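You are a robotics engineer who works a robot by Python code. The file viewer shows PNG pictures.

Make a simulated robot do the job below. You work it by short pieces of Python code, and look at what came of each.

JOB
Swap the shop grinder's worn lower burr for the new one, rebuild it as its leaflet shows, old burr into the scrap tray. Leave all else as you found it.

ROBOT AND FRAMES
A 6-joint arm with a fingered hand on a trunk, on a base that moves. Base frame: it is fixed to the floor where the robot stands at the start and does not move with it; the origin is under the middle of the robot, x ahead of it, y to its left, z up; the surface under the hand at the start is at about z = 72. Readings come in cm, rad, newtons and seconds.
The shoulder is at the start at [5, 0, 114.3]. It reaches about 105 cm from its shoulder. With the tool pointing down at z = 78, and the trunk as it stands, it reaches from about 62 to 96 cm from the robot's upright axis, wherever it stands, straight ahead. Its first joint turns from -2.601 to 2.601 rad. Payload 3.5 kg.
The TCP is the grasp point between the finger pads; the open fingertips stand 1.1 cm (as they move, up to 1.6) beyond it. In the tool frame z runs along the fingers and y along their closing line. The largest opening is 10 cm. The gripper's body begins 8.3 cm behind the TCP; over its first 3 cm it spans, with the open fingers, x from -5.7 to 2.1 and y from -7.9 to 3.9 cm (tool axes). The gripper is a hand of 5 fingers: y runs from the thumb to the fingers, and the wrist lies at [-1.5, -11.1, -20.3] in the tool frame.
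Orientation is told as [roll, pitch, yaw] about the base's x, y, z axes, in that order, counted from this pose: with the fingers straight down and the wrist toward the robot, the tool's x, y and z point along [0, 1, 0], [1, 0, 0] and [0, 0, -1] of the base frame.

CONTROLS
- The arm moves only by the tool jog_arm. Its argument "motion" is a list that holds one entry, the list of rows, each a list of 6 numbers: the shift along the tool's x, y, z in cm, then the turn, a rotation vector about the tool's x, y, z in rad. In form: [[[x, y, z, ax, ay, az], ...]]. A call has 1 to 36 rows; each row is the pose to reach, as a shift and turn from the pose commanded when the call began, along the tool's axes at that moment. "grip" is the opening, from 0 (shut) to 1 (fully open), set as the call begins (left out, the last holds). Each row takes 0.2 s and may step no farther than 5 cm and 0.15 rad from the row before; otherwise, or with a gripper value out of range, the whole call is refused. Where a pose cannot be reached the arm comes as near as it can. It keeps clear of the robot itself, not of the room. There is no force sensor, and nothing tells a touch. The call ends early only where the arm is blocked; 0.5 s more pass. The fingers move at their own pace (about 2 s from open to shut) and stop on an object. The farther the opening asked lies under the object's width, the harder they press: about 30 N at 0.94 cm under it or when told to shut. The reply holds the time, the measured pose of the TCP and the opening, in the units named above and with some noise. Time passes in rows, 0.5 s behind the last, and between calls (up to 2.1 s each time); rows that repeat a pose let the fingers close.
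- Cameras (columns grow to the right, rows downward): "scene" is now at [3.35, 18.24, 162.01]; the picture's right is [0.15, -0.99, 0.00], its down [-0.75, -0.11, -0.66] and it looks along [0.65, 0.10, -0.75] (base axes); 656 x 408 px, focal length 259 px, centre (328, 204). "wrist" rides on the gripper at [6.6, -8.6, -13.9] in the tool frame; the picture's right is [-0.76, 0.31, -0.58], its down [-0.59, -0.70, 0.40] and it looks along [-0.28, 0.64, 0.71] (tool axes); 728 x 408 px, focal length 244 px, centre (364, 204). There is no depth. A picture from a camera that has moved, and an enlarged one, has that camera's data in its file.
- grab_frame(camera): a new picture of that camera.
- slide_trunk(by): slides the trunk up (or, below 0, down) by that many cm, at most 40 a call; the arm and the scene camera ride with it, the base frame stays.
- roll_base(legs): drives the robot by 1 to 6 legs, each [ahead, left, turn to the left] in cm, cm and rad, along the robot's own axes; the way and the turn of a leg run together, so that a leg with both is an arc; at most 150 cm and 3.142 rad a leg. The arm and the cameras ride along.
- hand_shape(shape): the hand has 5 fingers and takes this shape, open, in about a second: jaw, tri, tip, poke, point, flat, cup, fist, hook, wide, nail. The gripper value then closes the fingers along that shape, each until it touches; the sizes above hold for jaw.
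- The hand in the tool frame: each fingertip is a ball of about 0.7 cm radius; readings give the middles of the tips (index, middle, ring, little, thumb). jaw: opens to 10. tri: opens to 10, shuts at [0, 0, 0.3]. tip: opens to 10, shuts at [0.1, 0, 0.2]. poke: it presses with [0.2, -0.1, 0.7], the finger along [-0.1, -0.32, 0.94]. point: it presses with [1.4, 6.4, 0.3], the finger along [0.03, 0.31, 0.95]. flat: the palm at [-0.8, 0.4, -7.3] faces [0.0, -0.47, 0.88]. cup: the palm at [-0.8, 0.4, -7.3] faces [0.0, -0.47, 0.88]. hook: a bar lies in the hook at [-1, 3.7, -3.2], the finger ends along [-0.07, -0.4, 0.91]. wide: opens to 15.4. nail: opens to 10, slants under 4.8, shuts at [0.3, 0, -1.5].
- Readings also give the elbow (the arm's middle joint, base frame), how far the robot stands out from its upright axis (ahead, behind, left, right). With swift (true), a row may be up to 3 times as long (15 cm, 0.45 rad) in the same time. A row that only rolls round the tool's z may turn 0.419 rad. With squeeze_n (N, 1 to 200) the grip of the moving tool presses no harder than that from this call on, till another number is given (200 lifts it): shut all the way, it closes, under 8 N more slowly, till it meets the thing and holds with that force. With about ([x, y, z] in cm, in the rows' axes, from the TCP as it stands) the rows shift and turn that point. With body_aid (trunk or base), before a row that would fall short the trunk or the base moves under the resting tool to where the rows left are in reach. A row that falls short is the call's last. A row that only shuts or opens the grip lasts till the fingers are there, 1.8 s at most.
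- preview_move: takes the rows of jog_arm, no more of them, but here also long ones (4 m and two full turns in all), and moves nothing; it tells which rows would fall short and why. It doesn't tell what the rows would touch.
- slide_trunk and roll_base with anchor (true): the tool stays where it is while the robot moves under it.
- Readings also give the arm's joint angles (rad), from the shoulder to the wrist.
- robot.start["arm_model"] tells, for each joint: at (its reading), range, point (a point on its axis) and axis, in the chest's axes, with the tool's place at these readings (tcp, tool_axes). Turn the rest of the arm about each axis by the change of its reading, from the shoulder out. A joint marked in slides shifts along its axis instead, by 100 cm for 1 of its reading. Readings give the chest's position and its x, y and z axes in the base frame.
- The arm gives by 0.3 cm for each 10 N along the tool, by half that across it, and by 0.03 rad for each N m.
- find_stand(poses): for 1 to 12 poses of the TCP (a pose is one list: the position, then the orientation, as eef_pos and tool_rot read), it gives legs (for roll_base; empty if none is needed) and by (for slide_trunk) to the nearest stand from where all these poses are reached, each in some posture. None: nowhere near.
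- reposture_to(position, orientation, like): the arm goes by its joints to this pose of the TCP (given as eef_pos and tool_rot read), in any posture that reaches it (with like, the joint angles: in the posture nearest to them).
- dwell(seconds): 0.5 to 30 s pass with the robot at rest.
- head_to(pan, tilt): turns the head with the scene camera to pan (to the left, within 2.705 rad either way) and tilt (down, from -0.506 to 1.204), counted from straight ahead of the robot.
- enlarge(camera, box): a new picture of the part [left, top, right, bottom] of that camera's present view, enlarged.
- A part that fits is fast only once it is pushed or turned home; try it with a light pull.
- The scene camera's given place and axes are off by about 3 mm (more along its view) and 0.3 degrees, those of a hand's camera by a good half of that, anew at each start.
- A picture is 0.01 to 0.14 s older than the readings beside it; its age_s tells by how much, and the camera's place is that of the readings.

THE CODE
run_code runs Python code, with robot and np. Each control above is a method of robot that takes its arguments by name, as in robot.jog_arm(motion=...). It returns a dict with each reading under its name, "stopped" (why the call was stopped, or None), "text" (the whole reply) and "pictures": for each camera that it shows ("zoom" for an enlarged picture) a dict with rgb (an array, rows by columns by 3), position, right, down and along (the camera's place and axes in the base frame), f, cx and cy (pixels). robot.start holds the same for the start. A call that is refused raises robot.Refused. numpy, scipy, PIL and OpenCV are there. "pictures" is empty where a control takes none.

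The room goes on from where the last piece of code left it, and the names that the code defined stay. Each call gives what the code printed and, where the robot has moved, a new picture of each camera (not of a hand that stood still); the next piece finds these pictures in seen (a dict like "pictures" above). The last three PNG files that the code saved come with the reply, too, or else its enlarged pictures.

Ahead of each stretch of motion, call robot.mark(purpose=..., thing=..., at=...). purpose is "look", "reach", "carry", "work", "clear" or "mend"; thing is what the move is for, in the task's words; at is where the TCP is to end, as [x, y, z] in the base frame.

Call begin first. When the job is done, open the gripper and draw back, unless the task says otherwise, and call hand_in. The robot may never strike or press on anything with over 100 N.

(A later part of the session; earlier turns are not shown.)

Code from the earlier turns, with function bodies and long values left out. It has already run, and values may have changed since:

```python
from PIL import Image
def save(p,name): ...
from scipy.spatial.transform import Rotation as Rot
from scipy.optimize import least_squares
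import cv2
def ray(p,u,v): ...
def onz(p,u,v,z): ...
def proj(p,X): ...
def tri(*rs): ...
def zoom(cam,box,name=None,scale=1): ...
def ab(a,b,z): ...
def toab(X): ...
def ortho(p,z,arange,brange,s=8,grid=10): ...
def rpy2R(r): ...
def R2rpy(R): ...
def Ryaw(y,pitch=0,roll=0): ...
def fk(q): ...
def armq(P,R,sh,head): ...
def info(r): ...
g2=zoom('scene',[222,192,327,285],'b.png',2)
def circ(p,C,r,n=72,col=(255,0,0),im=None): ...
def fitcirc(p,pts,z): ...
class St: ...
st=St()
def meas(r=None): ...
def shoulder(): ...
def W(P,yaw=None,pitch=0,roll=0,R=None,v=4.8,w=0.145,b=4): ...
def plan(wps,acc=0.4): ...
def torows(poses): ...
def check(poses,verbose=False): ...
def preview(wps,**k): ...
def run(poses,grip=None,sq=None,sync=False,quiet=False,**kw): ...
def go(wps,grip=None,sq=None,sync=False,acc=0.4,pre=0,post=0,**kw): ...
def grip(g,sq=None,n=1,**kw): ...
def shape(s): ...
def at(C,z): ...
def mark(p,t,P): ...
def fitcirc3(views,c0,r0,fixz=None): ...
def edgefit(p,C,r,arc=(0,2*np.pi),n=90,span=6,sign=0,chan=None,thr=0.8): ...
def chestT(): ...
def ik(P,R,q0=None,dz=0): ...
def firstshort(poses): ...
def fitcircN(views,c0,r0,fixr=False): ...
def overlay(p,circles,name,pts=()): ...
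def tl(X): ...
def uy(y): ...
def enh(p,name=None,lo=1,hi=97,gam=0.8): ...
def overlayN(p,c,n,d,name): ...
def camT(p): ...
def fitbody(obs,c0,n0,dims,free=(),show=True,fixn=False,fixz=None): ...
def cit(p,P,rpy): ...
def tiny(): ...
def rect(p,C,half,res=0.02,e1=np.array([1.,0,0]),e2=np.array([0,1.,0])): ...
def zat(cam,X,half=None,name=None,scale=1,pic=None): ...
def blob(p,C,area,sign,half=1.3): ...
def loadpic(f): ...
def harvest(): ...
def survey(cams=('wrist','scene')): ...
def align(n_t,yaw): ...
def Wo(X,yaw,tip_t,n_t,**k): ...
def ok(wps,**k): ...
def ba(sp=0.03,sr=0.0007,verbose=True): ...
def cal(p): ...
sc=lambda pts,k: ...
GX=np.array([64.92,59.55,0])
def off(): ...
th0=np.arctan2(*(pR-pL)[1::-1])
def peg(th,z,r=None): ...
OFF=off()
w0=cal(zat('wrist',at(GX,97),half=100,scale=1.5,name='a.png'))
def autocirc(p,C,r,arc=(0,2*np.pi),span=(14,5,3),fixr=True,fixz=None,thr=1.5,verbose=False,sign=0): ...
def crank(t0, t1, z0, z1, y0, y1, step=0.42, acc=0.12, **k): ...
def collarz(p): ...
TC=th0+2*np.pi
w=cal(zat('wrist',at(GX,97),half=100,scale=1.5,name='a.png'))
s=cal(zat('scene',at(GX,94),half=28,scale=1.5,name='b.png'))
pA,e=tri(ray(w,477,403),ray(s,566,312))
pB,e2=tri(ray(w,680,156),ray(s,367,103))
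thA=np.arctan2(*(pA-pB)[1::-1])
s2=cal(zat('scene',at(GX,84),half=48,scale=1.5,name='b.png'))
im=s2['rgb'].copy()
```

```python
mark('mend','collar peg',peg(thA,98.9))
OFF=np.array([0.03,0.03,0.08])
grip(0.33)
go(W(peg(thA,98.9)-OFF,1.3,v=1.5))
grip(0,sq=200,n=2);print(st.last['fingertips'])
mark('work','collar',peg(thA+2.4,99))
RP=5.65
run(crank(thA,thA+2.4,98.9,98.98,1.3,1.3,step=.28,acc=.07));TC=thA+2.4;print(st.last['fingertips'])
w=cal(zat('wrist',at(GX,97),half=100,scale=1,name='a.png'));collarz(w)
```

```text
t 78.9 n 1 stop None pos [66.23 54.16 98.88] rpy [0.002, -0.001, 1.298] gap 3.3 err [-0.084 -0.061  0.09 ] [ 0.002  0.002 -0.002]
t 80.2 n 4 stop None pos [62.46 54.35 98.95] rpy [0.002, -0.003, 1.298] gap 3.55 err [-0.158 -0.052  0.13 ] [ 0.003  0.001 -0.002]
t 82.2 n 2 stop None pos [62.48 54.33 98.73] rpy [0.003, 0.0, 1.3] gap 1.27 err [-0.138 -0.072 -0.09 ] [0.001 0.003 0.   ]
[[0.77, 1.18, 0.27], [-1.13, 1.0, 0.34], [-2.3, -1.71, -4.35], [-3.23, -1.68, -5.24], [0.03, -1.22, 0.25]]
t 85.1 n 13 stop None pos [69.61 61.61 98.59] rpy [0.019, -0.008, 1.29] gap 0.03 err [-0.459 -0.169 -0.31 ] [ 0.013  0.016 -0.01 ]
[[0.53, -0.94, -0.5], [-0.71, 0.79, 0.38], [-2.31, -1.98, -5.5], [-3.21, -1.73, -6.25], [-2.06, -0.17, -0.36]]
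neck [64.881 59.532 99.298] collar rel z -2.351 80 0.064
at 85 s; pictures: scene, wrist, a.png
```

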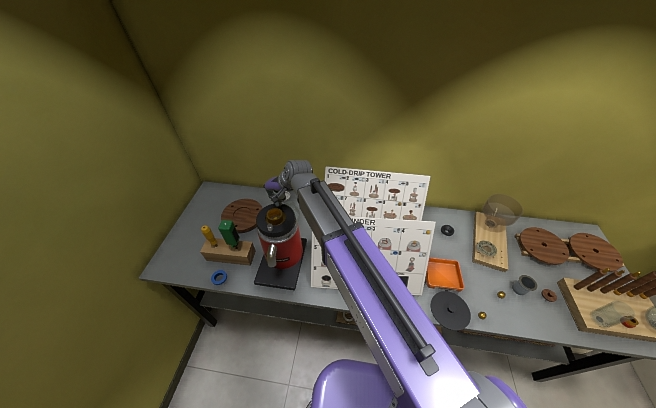

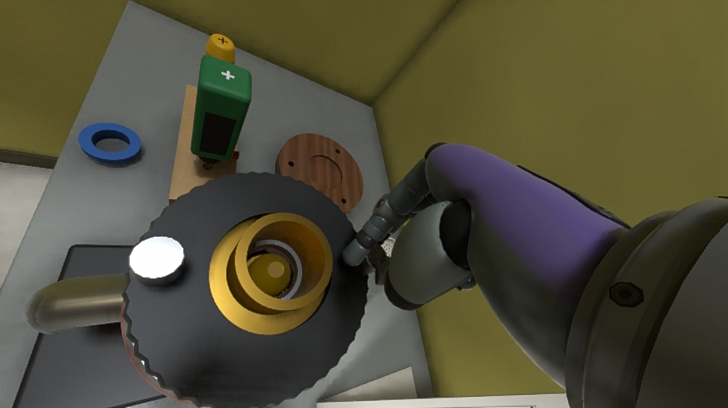

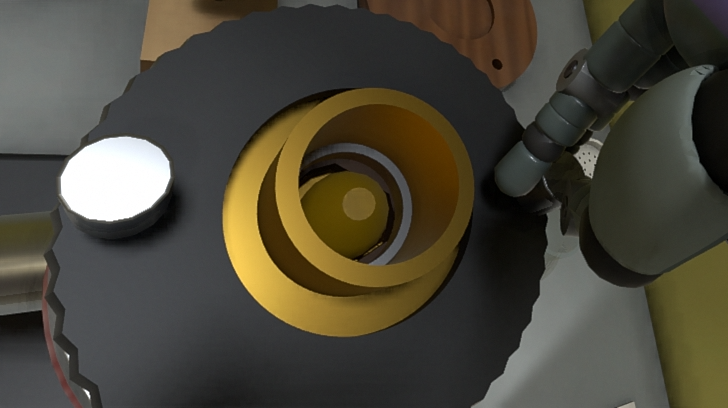

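```python
mark('mend','collar peg',st.P+[0,0,4])
grip(0.42);print(st.last['fingertips'])
go(W(st.P+[0,0,4.5],v=2.5))
shape('point')
survey()
w=cal(zat('wrist',at(GX,97),half=130,scale=1.5,name='a.png'));collarz(w)
s=cal(zat('scene',at(GX,100),half=40,scale=1.5,name='b.png'))
```

```text
t 86.4 n 1 stop None pos [70.2  61.86 98.94] rpy [0.002, -0.001, 1.298] gap 4.72 err [0.131 0.081 0.04 ] [ 0.002  0.002 -0.002]
[[0.8, 2.81, 0.37], [-0.85, 2.81, 0.41], [-2.42, -1.65, -4.05], [-3.41, -1.54, -4.92], [-0.05, -3.03, 0.29]]
t 87.6 n 4 stop None pos [ 70.12  61.81 103.53] rpy [0.002, -0.001, 1.298] gap 4.28 err [0.051 0.031 0.13 ] [ 0.002  0.002 -0.002]
t 89.2 point 0.0 [[1.45, 6.38, -0.44], [-0.86, -1.69, -3.7], [-2.38, -2.07, -4.67], [-3.57, -1.74, -4.4], [1.88, 3.17, -2.48]] [70.13, 61.81, 103.51]
neck [64.894 59.597 99.402] collar rel z -2.457 80 0.100
at 89 s; pictures: scene, wrist, t.png, a.png, b.png
```

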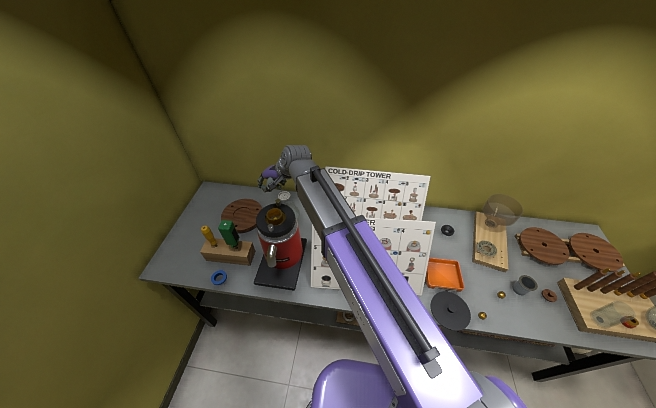

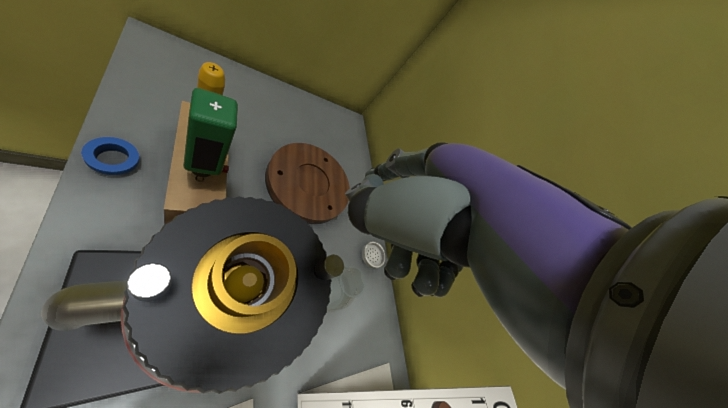

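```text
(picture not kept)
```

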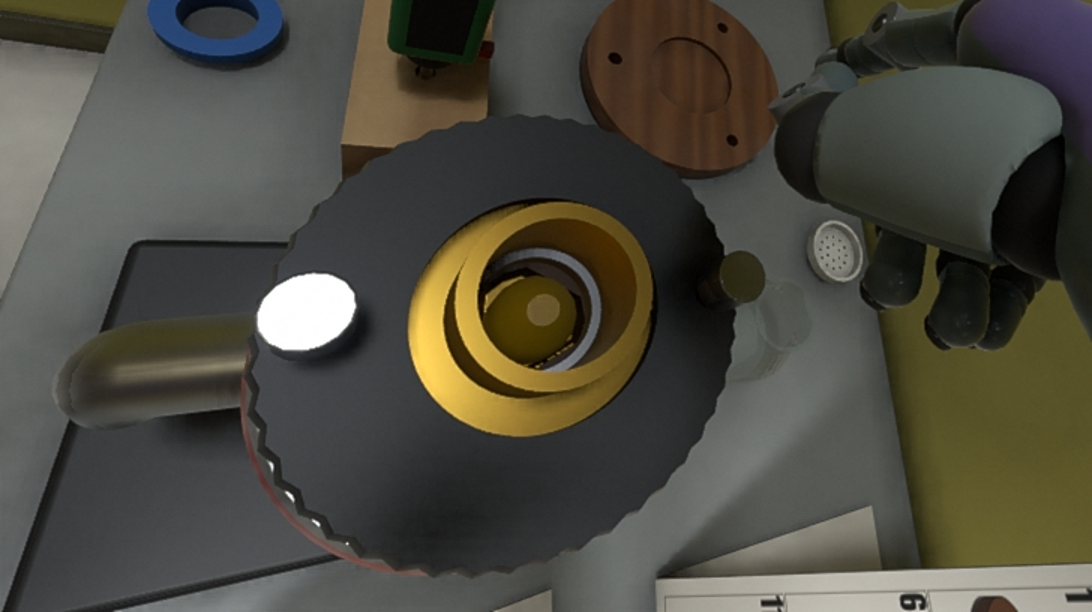

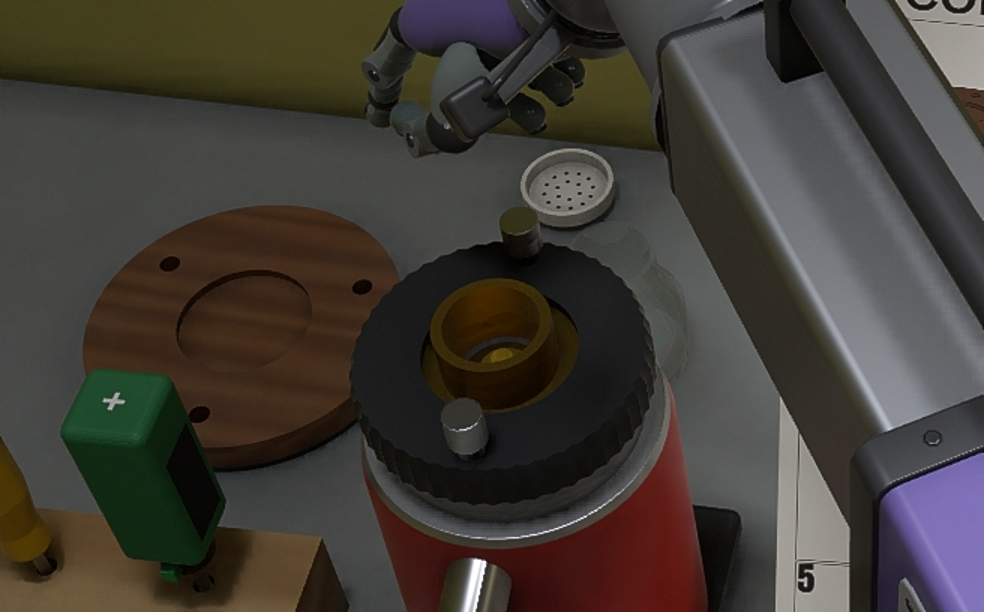

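```python
ba(verbose=False);w=cal(zat('wrist',at(GX,97),half=68,scale=1.5));s=cal(zat('scene',at(GX,97),half=20,scale=1.5))
def ptsfit(views,C,r,name,fixr=False,span=(12,5,3),thr=1.2,fixn=True):
    C=np.array(C,float);n=np.array([0,0,1.])
    for sp in span:
        ob=[(p,'c',edgefit(p,C,r,arc,n=70,span=sp,thr=thr)) for p,arc in views]
        for it in range(2):
            C,n,d=fitbody(ob,C,(0,0),dict(c=(0,r)),free=[] if fixr else [('c',1)],fixn=fixn,show=False);r=d['c'][1]
            rs=np.abs(fitbody.res);k=0;ob2=[];lim=max(2.5*np.median(rs),.01)
            for p,nm,pts in ob: ob2.append((p,nm,[q for j,q in enumerate(pts) if rs[k+j]<lim]));k+=len(pts)
            ob=ob2
    print(name,C,'r %.3f'%r,n if not fixn else '',[len(o[2]) for o in ob],'res %.3f'%np.median(rs));return C,r
def near(p,C,h=1.6): a=np.arctan2(*(p['position']-C)[1::-1]);return (a-h,a+h)
FULL=(0,2*np.pi)
cn,rn=ptsfit([(w,FULL),(s,FULL)],at(GX,99.3),2.7,'neck')
cc,rc=ptsfit([(w,near(w,GX,1.9)),(s,near(s,GX,1.9))],at(GX,97.3),3.6,'hole',span=(20,8,3))
overlay(w,[(cn,rn),(cc,rc)],'a.png');overlay(s,[(cn,rn),(cc,rc)],'b.png')
```

```text
neck [64.871 59.714 99.103] r 2.729  [68, 69] res 0.012
hole [64.875 59.538 97.432] r 3.602  [49, 10] res 0.005
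at 89 s; pictures: a.png, b.png
```

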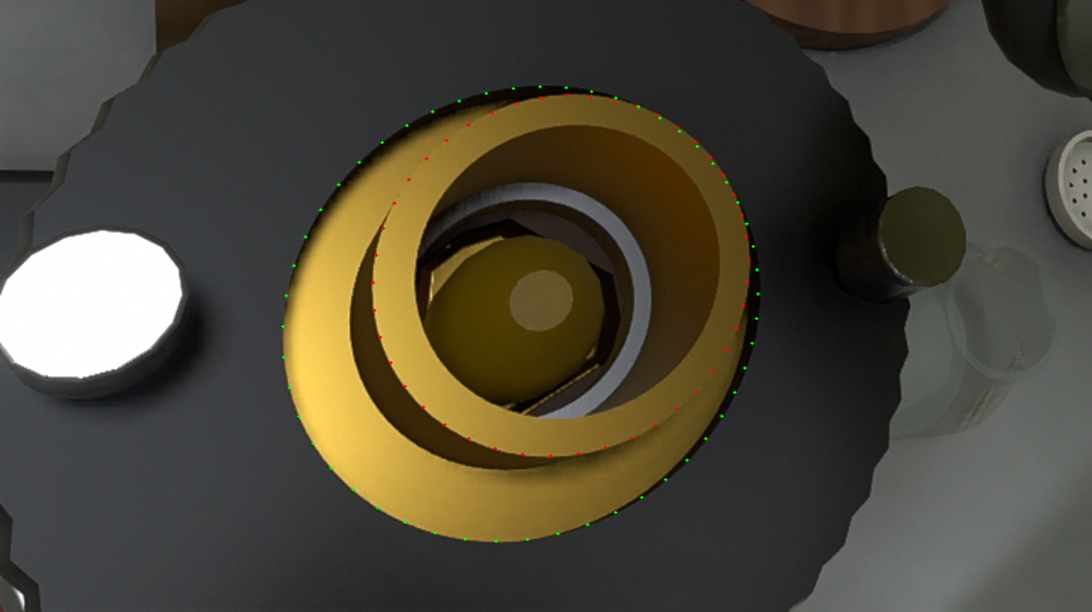

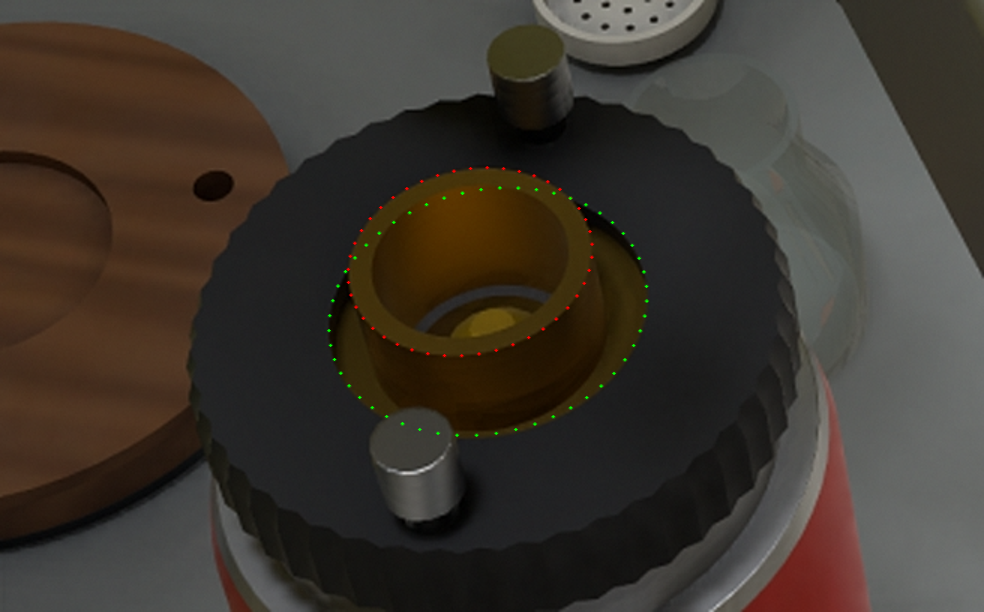

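```python
pA=onz(s,527,52,100.1);pB=onz(s,412,440,100.1);thA=np.arctan2(*(pA-pB)[1::-1]);print(pA,pB,(pA+pB)/2,thA)
GX=np.array([64.89,59.53,0])
FT=np.array([1.45,6.38,-0.44]);RF=Ryaw(1.3)@Rot.from_rotvec([0.38,0,0]).as_matrix()
def fing(th,z,r=5.6): return (peg(th,z,r)-RF@FT-OFF,RF)
def trap(L,step,acc):
    T=L/step+step/acc if L>step**2/acc else 2*np.sqrt(L/acc);n=int(np.ceil(T));vm=min(step,np.sqrt(L*acc));ta=vm/acc
    s=lambda t:.5*acc*t*t if t<ta else (L-.5*acc*(T-t)**2 if t>T-ta else .5*acc*ta*ta+vm*(t-ta))
    return np.array([s(T*(i+1)/n)/L for i in range(n)])
def push(t0,t1,z0,z1,step=.33,acc=.08,r=5.68): return [fing(t0+(t1-t0)*u,z0+(z1-z0)*u,r) for u in trap(abs(t1-t0),step,acc)]
TF=thA-0.5
mark('reach','collar peg',fing(TF,99)[0])
wps=[W(fing(TF,103.5)[0],R=RF,b=2.5),W(fing(TF,99.0)[0],R=RF,v=2)]
if ok(wps):
    go(wps)
    zat('scene',at(GX,100),half=30,name='a.png',scale=1.3)
    mark('work','collar',fing(TF,99.4)[0])
    ps=push(TF,TF+2*np.pi+.23,99.0,99.35);TF+=2*np.pi+.23
    print(robot.preview_move(motion=[torows(ps)])['text'][:100])
    run(ps);print(st.last['fingertips'])
    s=cal(zat('scene',at(GX,97),half=24,scale=1.5,name='b.png'))
```

```text
[ 70.107  61.275 100.1  ] [ 59.485  57.626 100.1  ] [ 64.796  59.451 100.1  ] 0.3308939962910775
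t 91.2 n 7 stop None pos [ 70.09  52.2  100.8 ] rpy [0.001, 0.377, 1.299] gap 9.34 err [-0.059 -0.103 -0.078] [ 0.003  0.    -0.001]
every row is in reach
fingertips at the last pose, as now bent (base frame): [[70.5, 59.7, 99.4], [7
t 96.4 n 24 stop None pos [ 70.28  53.65 101.26] rpy [0.001, 0.377, 1.299] gap 0.01 err [-0.018  0.058  0.032] [ 0.003  0.    -0.001]
[[1.34, 6.24, -0.27], [-0.84, -1.93, -4.54], [-2.25, -2.12, -5.14], [-3.44, -1.94, -5.39], [1.76, 3.0, -2.43]]
at 96 s; pictures: scene, wrist, a.png, b.png
```

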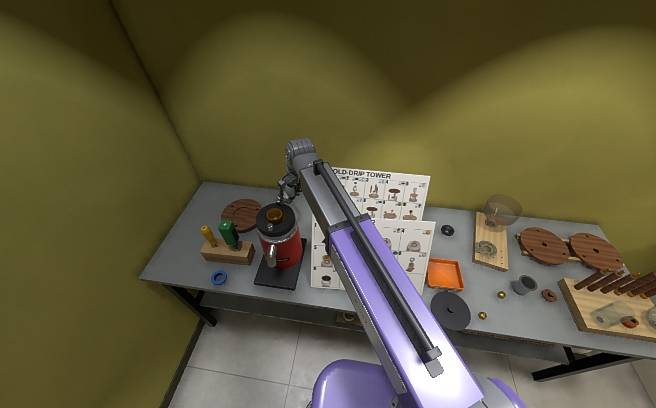

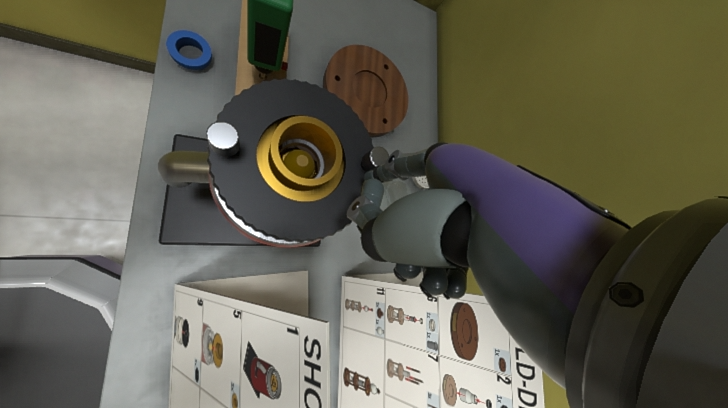

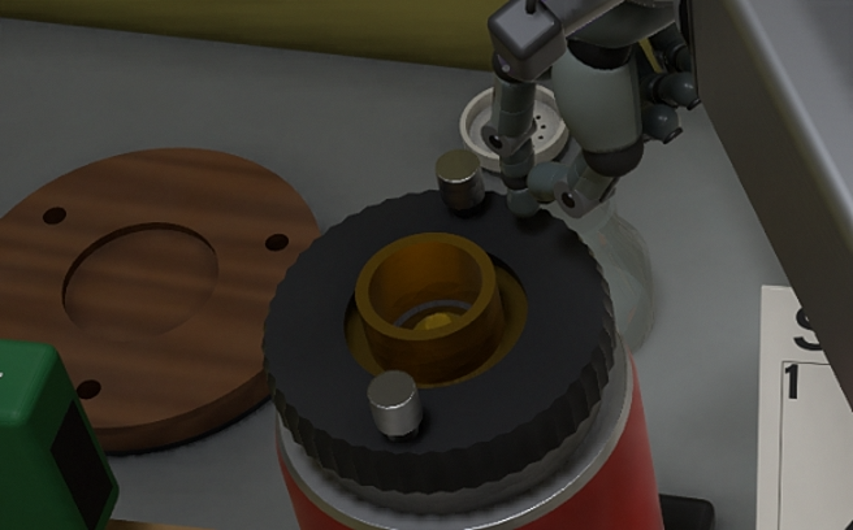

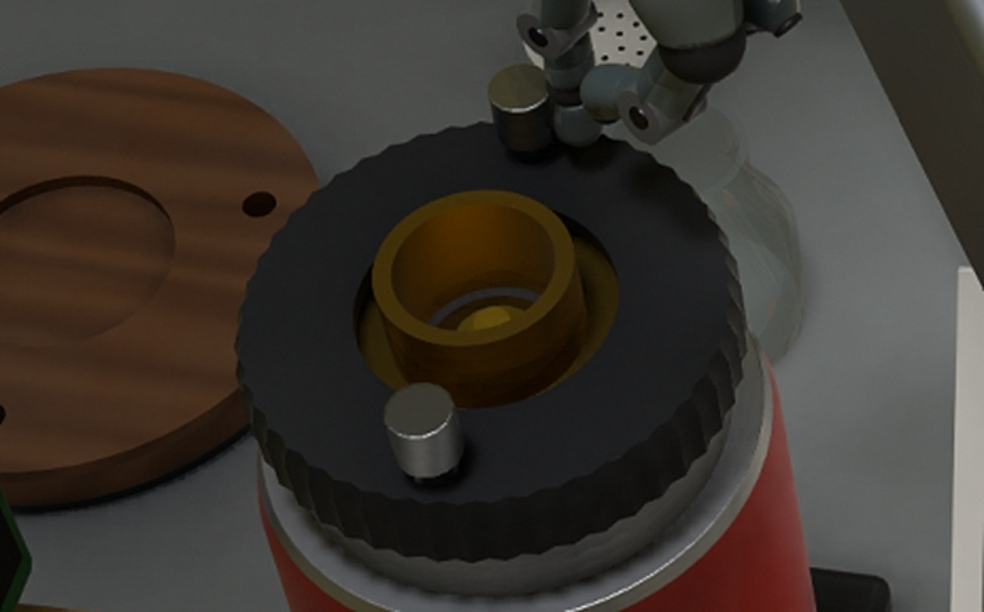

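```python
def collar(z0,show=False):
    global w,s
    w=cal(zat('wrist',at(GX,97),half=68,scale=1.5));s=cal(zat('scene',at(GX,97),half=20,scale=1.5))
    cn,rn=ptsfit([(w,FULL),(s,FULL)],at(GX,99.15),2.7,'neck',fixr=True)
    cc,rc=ptsfit([(w,near(w,GX,1.9)),(s,near(s,GX,1.9))],at(GX,z0),3.6,'hole',span=(16,8,3),fixr=True,thr=.8)
    if show: overlay(w,[(cn,rn),(cc,rc)],'a.png');overlay(s,[(cn,rn),(cc,rc)],'b.png')
    else: tiny()
    return cc
cc=collar(97.8,True)
```

```text
neck [64.737 59.579 99.328] r 2.700  [60, 70] res 0.018
hole [64.775 59.495 97.765] r 3.600  [48, 57] res 0.012
at 96 s; pictures: a.png, b.png
```

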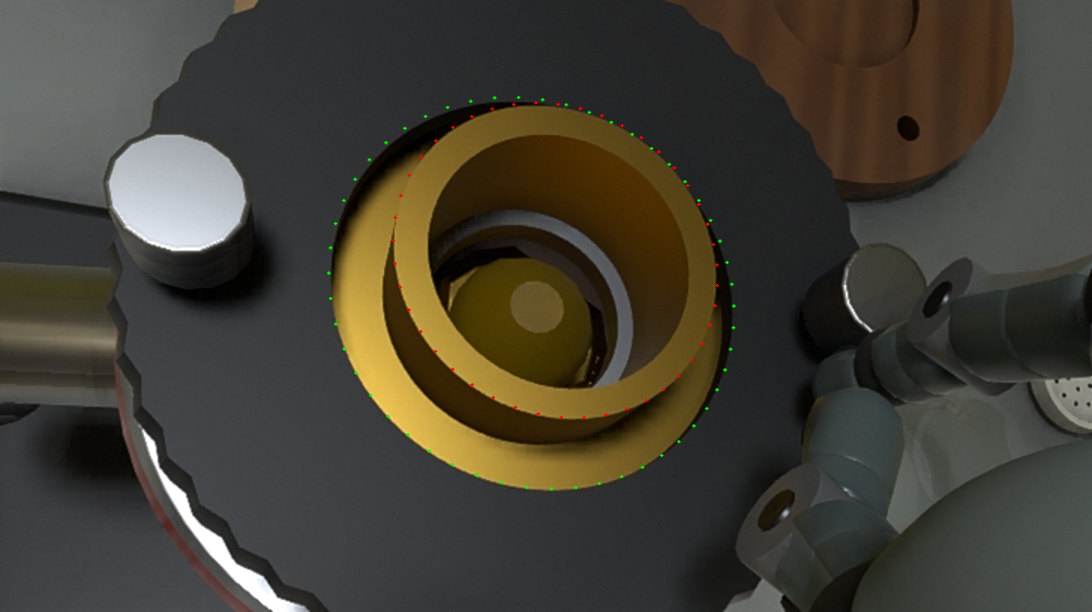

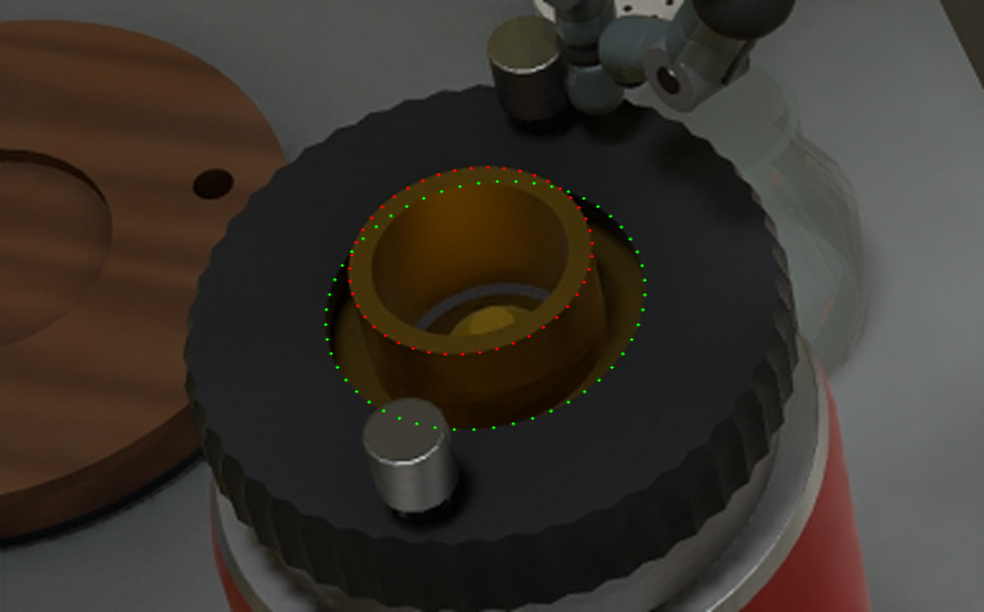

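```python
def relz():
    p=cal(zat('scene',at(GX,97),half=20,scale=1.5))
    a=autocirc(p,at(GX,99.15),2.7,fixz=99.15)
    pts=edgefit(p,at(GX,relz.z),3.6,near(p,GX,1.2),n=80,span=12,thr=.8)
    s_=least_squares(lambda x:[np.linalg.norm(onz(p,u,v,x[0])[:2]-GX[:2])-3.6 for u,v in pts],[relz.z],loss='cauchy',f_scale=.02)
    relz.z=s_.x[0];print('neck',a[0],'collar z %.3f'%relz.z,len(pts),'%.3f'%np.median(np.abs(s_.fun)));return p
relz.z=97.7;relz()
ps=push(TF,TF+2*np.pi,99.35,99.6,step=.36,acc=.1);TF+=2*np.pi
run(ps);print(st.last['fingertips'])
relz.z+=.2;save(relz(),'a.png')
```

```text
neck [64.847 59.708 99.15 ] collar z 97.649 70 0.048
t 101.2 n 22 stop None pos [ 70.37  53.76 101.49] rpy [0.001, 0.377, 1.299] gap 9.31 err [0.072 0.168 0.012] [ 0.003  0.    -0.001]
[[1.33, 6.15, -0.35], [-0.84, -1.93, -4.54], [-2.25, -2.12, -5.14], [-3.44, -1.94, -5.39], [1.76, 3.0, -2.43]]
neck [64.845 59.7   99.15 ] collar z 97.652 70 0.048
at 101 s; pictures: scene, wrist, a.png
```

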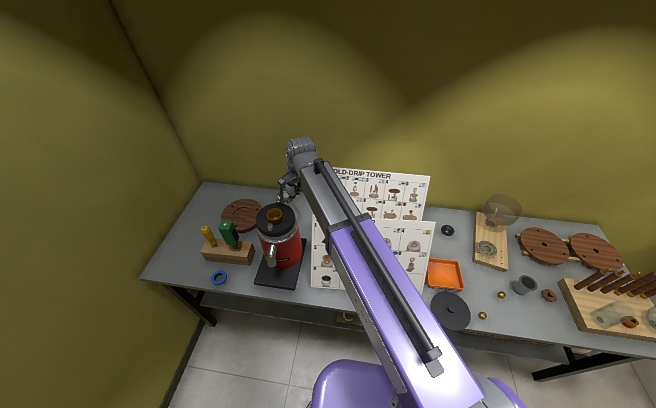

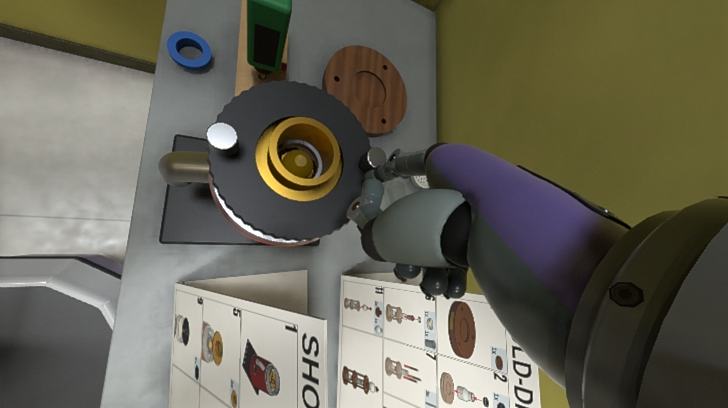

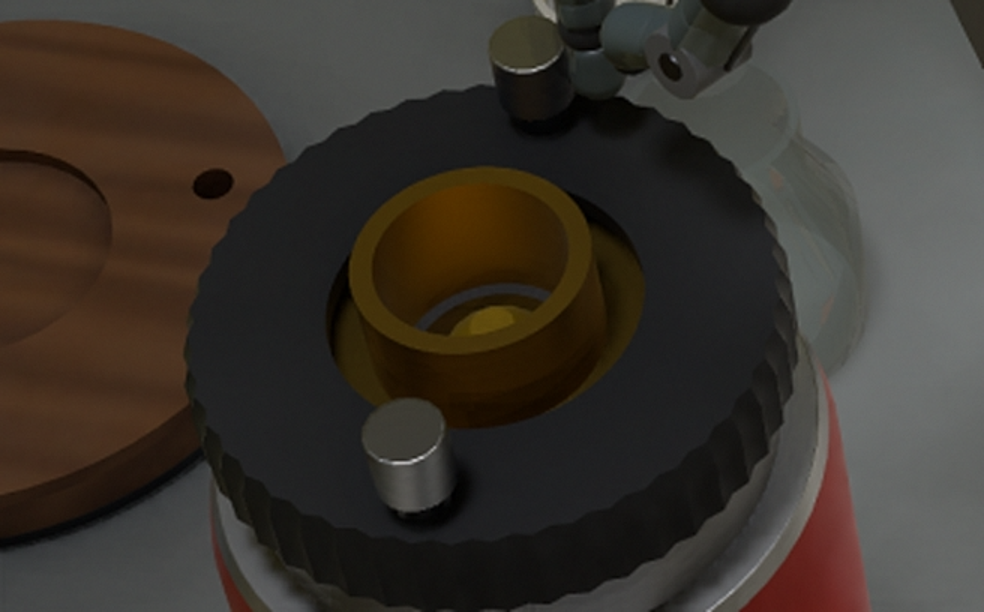

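```python
p=relz();pA=onz(p,527,43,100.35);pB=onz(p,404,430,100.35);thA=np.arctan2(*(pA-pB)[1::-1]);print(pA,pB,(pA+pB)/2,thA)
YC=thA;CP=peg(thA+np.pi,99.6,5.6)
mark('reach','collar peg',CP)
wps=[W(fing(TF-.08,103.5)[0],R=RF,b=2.5,v=3),W(at(CP,105),YC)]
if ok(wps):
    go(wps);shape('tri')
    w=cal(zat('wrist',CP,half=80,scale=1.5,name='a.png'))
```

```text
neck [64.845 59.701 99.15 ] collar z 97.649 70 0.048
[ 70.131  61.26  100.35 ] [ 59.483  57.784 100.35 ] [ 64.807  59.522 100.35 ] 0.3155405065227818
t 103.7 n 11 stop None pos [ 59.42  57.88 105.33] rpy [0.008, -0.001, 0.312] gap 9.31 err [-0.146  0.088  0.33 ] [ 0.008  0.002 -0.004]
t 104.6 tri 9.66 [[0.8, 5.6, -0.04], [-0.92, 4.98, 0.47], [-2.32, -1.85, -4.36], [-3.45, -1.65, -4.99], [0.11, -5.36, 0.39]] [59.45, 57.86, 105.31]
at 105 s; pictures: scene, wrist, a.png
```

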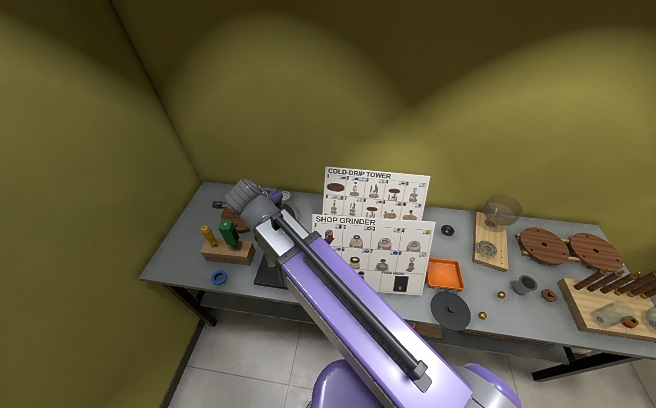

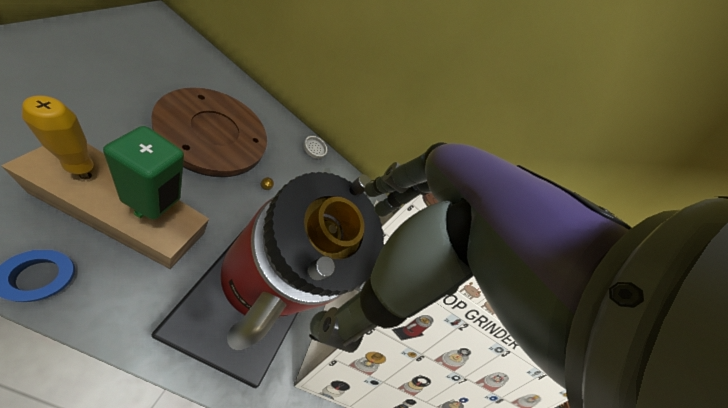

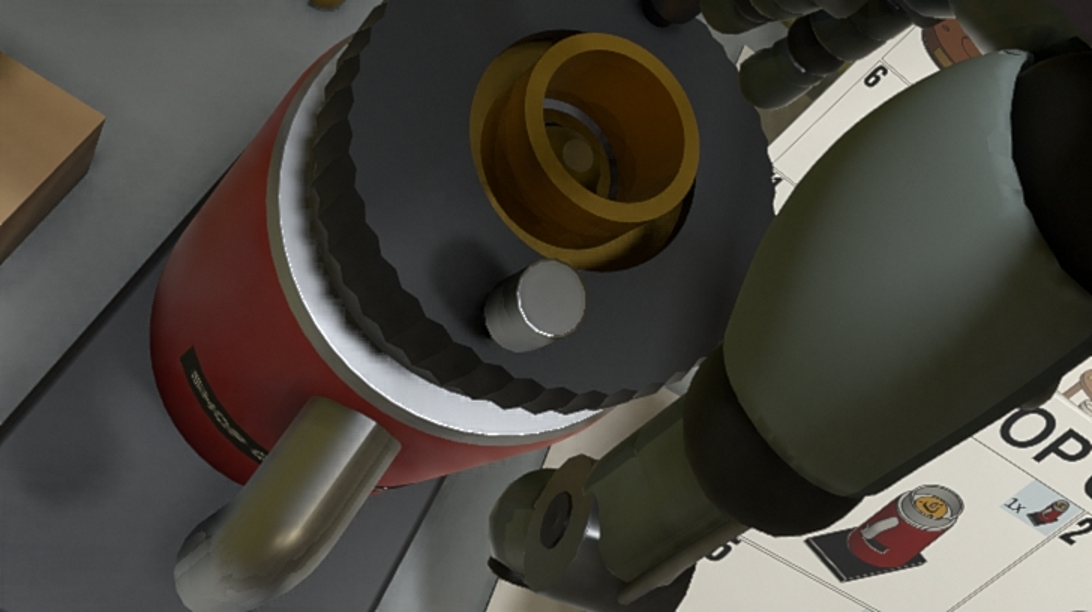

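```python
pw_=onz(w,551,297,100.35);print(pw_,tri(ray(w,551,297),ray(p,404,430)))
CP=at((pw_+pB)/2,99.35);OFF=off()*0.7
go(W(CP-OFF,YC,v=0.8),grip=0.27,acc=.06)
grip(0,sq=25,n=2);print(st.last['fingertips'])
COLG=(st.P.copy(),st.R.copy())
w0=cal(zat('wrist',at(GX,97),half=90,scale=1.3,name='a.png'))
mark('carry','collar',ab(61,-56,77))
go(W(st.P+[0,0,1.2],v=.4));print(st.last['fingertips'])
w=cal(zat('wrist',at(GX,98.2),half=90,scale=1.3,name='b.png'))
```

```text
[ 59.378  57.89  100.35 ] (array([ 59.513,  57.857, 100.199]), [0.04742980613331256, 0.047429806133300896])
t 107.1 n 11 stop None pos [59.29 57.82 99.26] rpy [0.006, 0.001, 0.317] gap 2.76 err [-0.222  0.031  0.127] [0.005 0.003 0.001]
t 109.1 n 2 stop None pos [59.3  57.82 99.27] rpy [0.006, 0.0, 0.317] gap 0.95 err [-0.212  0.031  0.137] [0.006 0.002 0.001]
[[0.83, 1.05, 0.25], [-0.75, 1.21, 0.33], [-2.3, -2.03, -5.04], [-3.2, -1.8, -5.87], [0.07, -1.25, 0.23]]
t 110.4 n 4 stop None pos [ 59.67  57.77 100.47] rpy [0.006, 0.001, 0.317] gap 1.03 err [ 0.158 -0.019  0.137] [0.005 0.003 0.001]
[[0.83, 1.05, 0.25], [-0.86, 1.32, 0.51], [-2.37, -2.02, -5.47], [-3.16, -1.77, -6.31], [0.06, -0.97, 0.18]]
at 110 s; pictures: scene, wrist, a.png, b.png
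```

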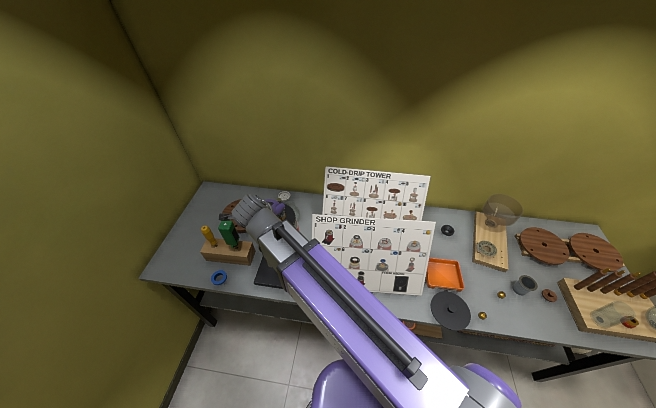

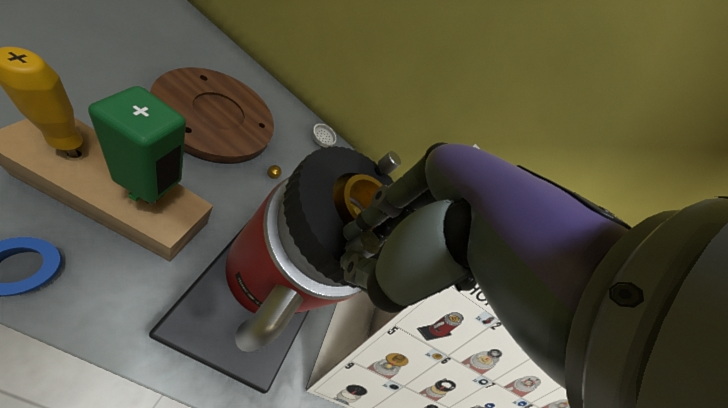

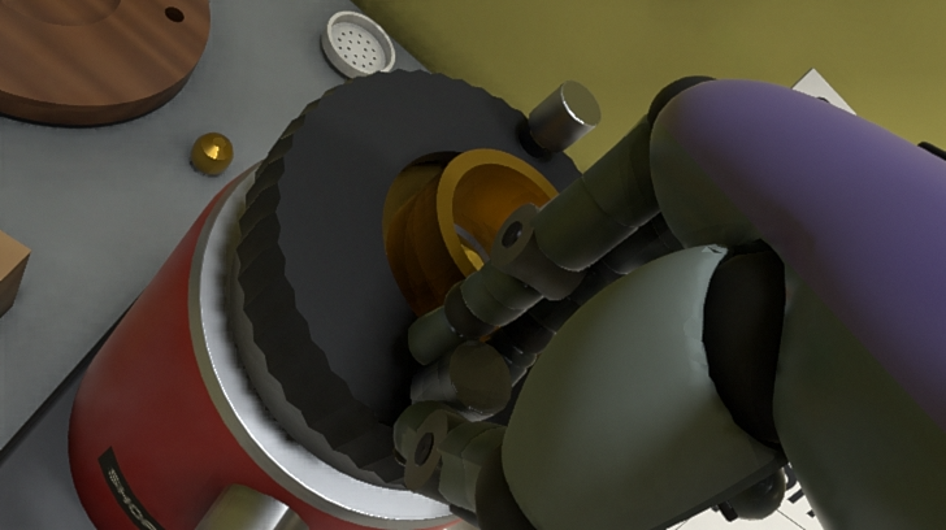

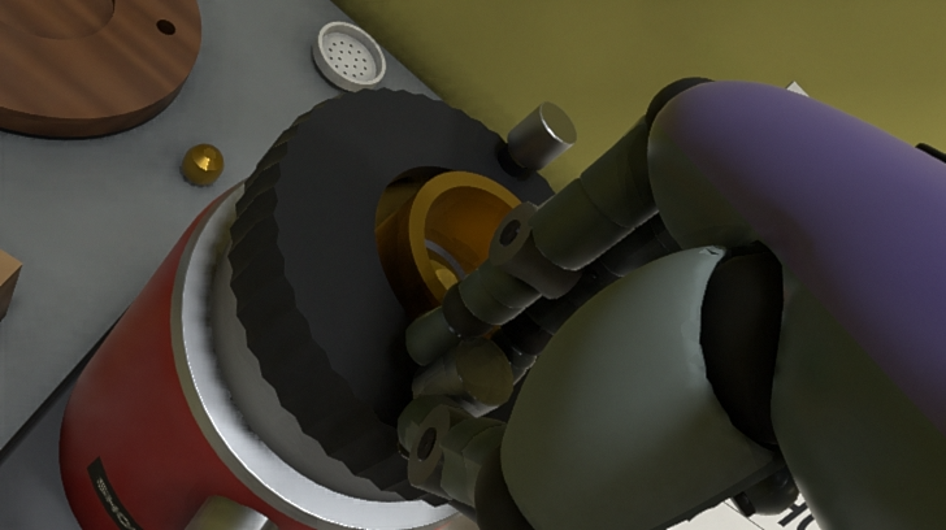

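```python
go(W(st.P+[0,0,1.8],v=.5),sq=200,grip=0);print(st.last['fingertips'])
w=cal(zat('wrist',at(GX,100),half=90,scale=1.3,name='b.png'))
s=cal(zat('scene',at(GX,98),half=26,scale=1.3,name='c.png'))
```

```text
t 111.9 n 5 stop None pos [ 59.58  57.84 102.11] rpy [0.006, -0.002, 0.313] gap 0.24 err [ 0.068  0.051 -0.023] [ 0.006 -0.    -0.003]
[[0.9, 0.42, 0.12], [-1.09, 1.78, 0.59], [-2.37, -2.02, -5.47], [-3.16, -1.77, -6.31], [-0.06, -0.57, -0.03]]
at 112 s; pictures: scene, wrist, b.png, c.png
```

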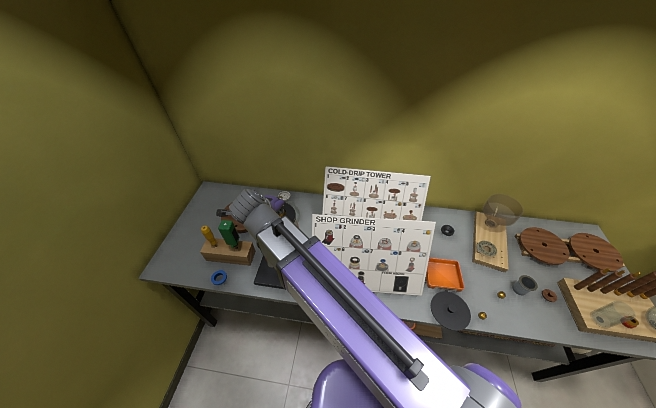

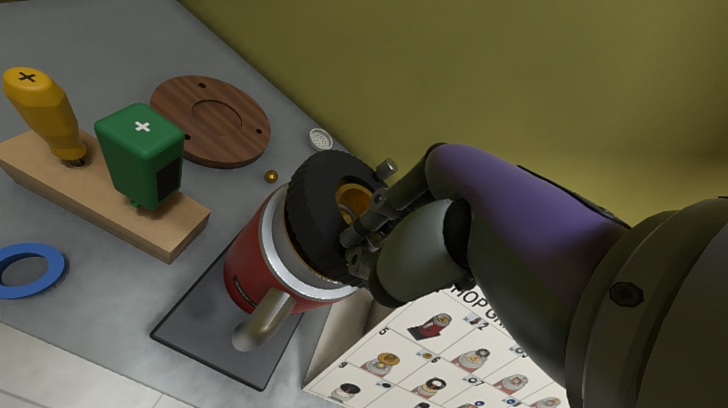

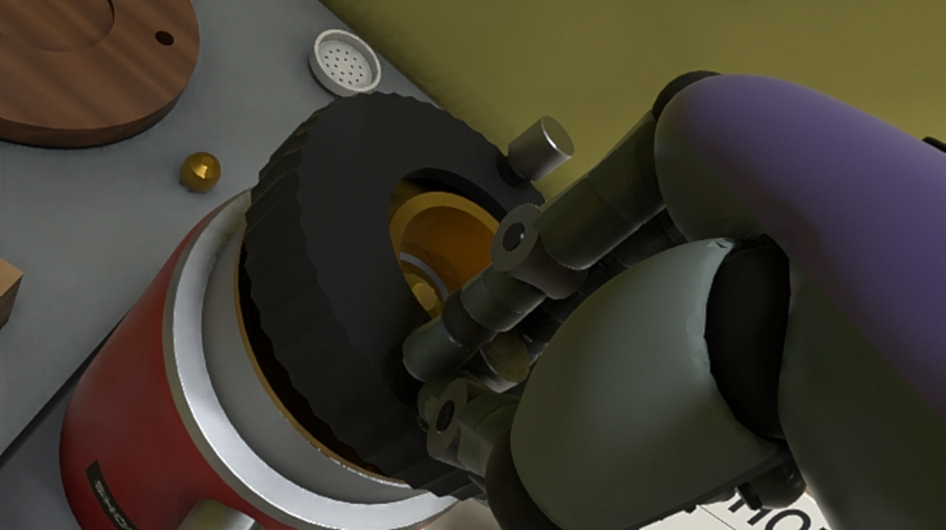

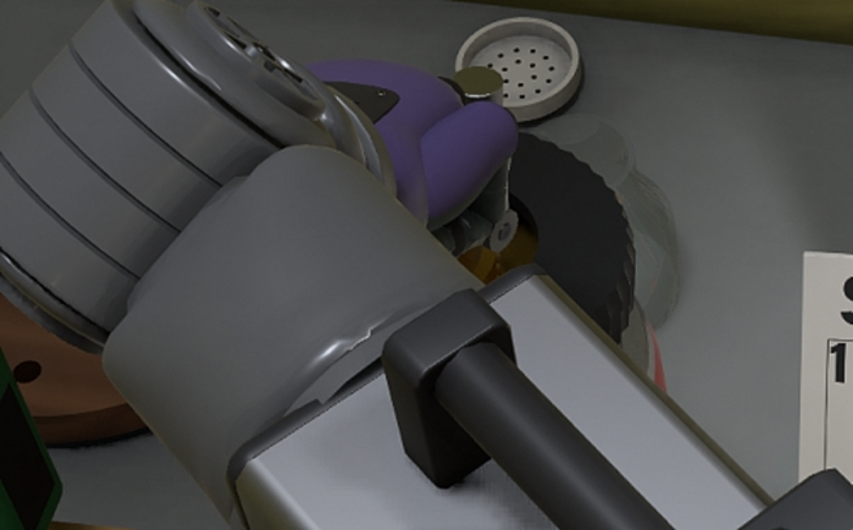

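```python
mark('mend','collar',COLG[0])
P1=COLG[0]+COLG[1]@np.array([0.3,-0.55,0])+[0,0,0.15]
go(W(P1,R=COLG[1],v=.6),sq=12);print(st.last['fingertips'])
w=cal(zat('wrist',at(GX,97),half=90,scale=1.3,name='b.png'))
```

```text
t 113.7 n 6 stop None pos [58.95 57.94 99.54] rpy [-0.001, -0.007, 0.315] gap 0.82 err [0.054 0.036 0.257] [ 0.001 -0.007 -0.001]
[[0.77, 0.4, 0.14], [-0.97, 1.83, 0.48], [-2.37, -2.02, -5.47], [-3.16, -1.77, -6.31], [0.01, -0.78, 0.01]]
at 114 s; pictures: scene, wrist, b.png
```

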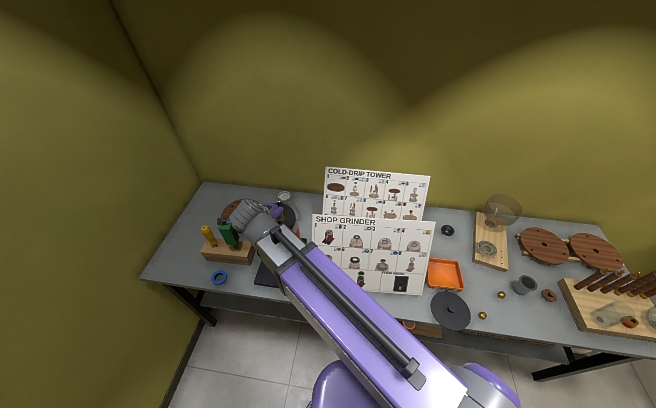

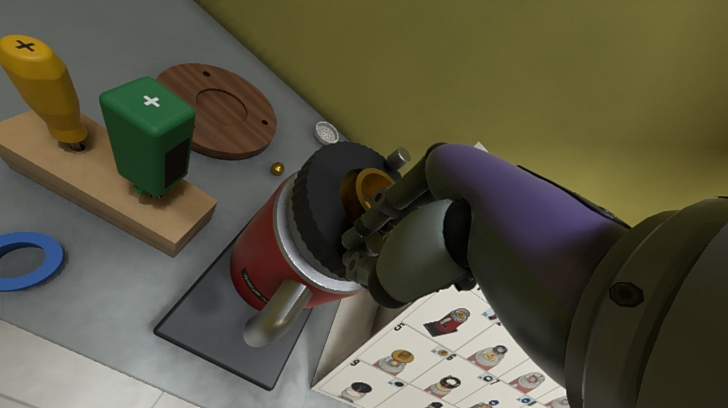

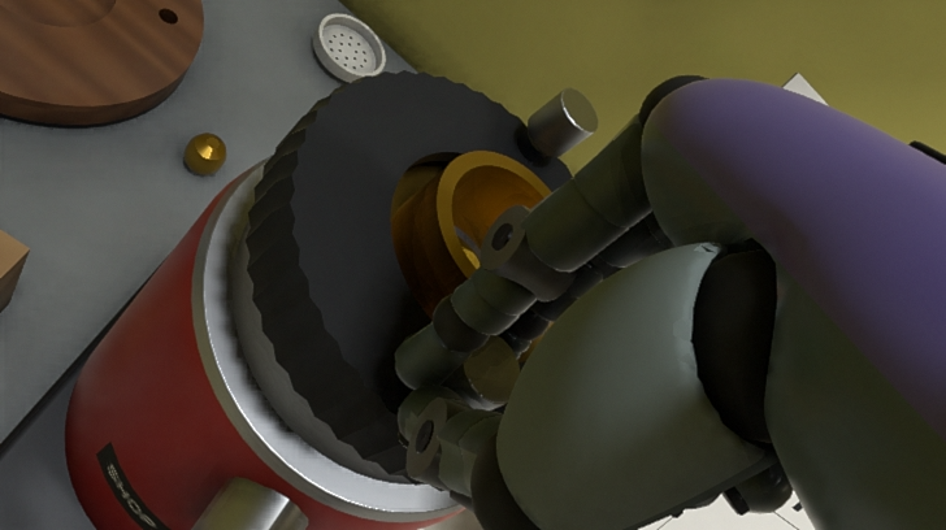

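```python
grip(0.3)
YN=1.6
mark('reach','upper carrier with collar',at(GX,98.8))
go([W(st.P+[0,0,3.5],v=2.5,b=2),W(at(GX,103),YN)],grip=0.32)
survey()
relz.z=97.65;relz();cc=collar(97.65,True)
```

```text
t 115.4 n 1 stop None pos [58.85 57.97 99.34] rpy [0.003, 0.002, 0.314] gap 2.96 err [-0.046  0.066  0.057] [ 0.002  0.003 -0.002]
t 118.6 n 13 stop None pos [ 64.88  59.57 103.11] rpy [0.003, -0.002, 1.602] gap 3.13 err [-0.01  0.04  0.11] [0.002 0.003 0.002]
neck [64.842 59.647 99.15 ] collar z 97.570 66 0.031
neck [64.808 59.588 99.233] r 2.700  [55, 62] res 0.013
hole [64.844 59.488 97.631] r 3.600  [66, 57] res 0.017
at 119 s; pictures: scene, wrist, t.png, a.png, b.png
```

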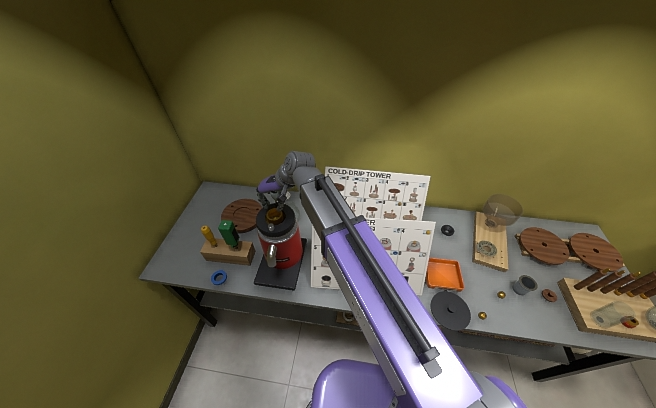

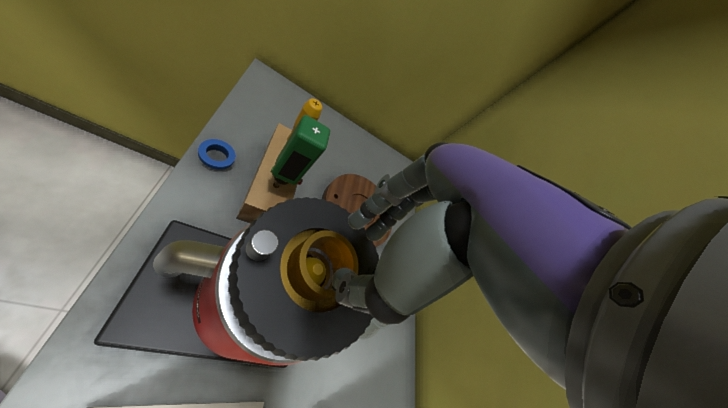

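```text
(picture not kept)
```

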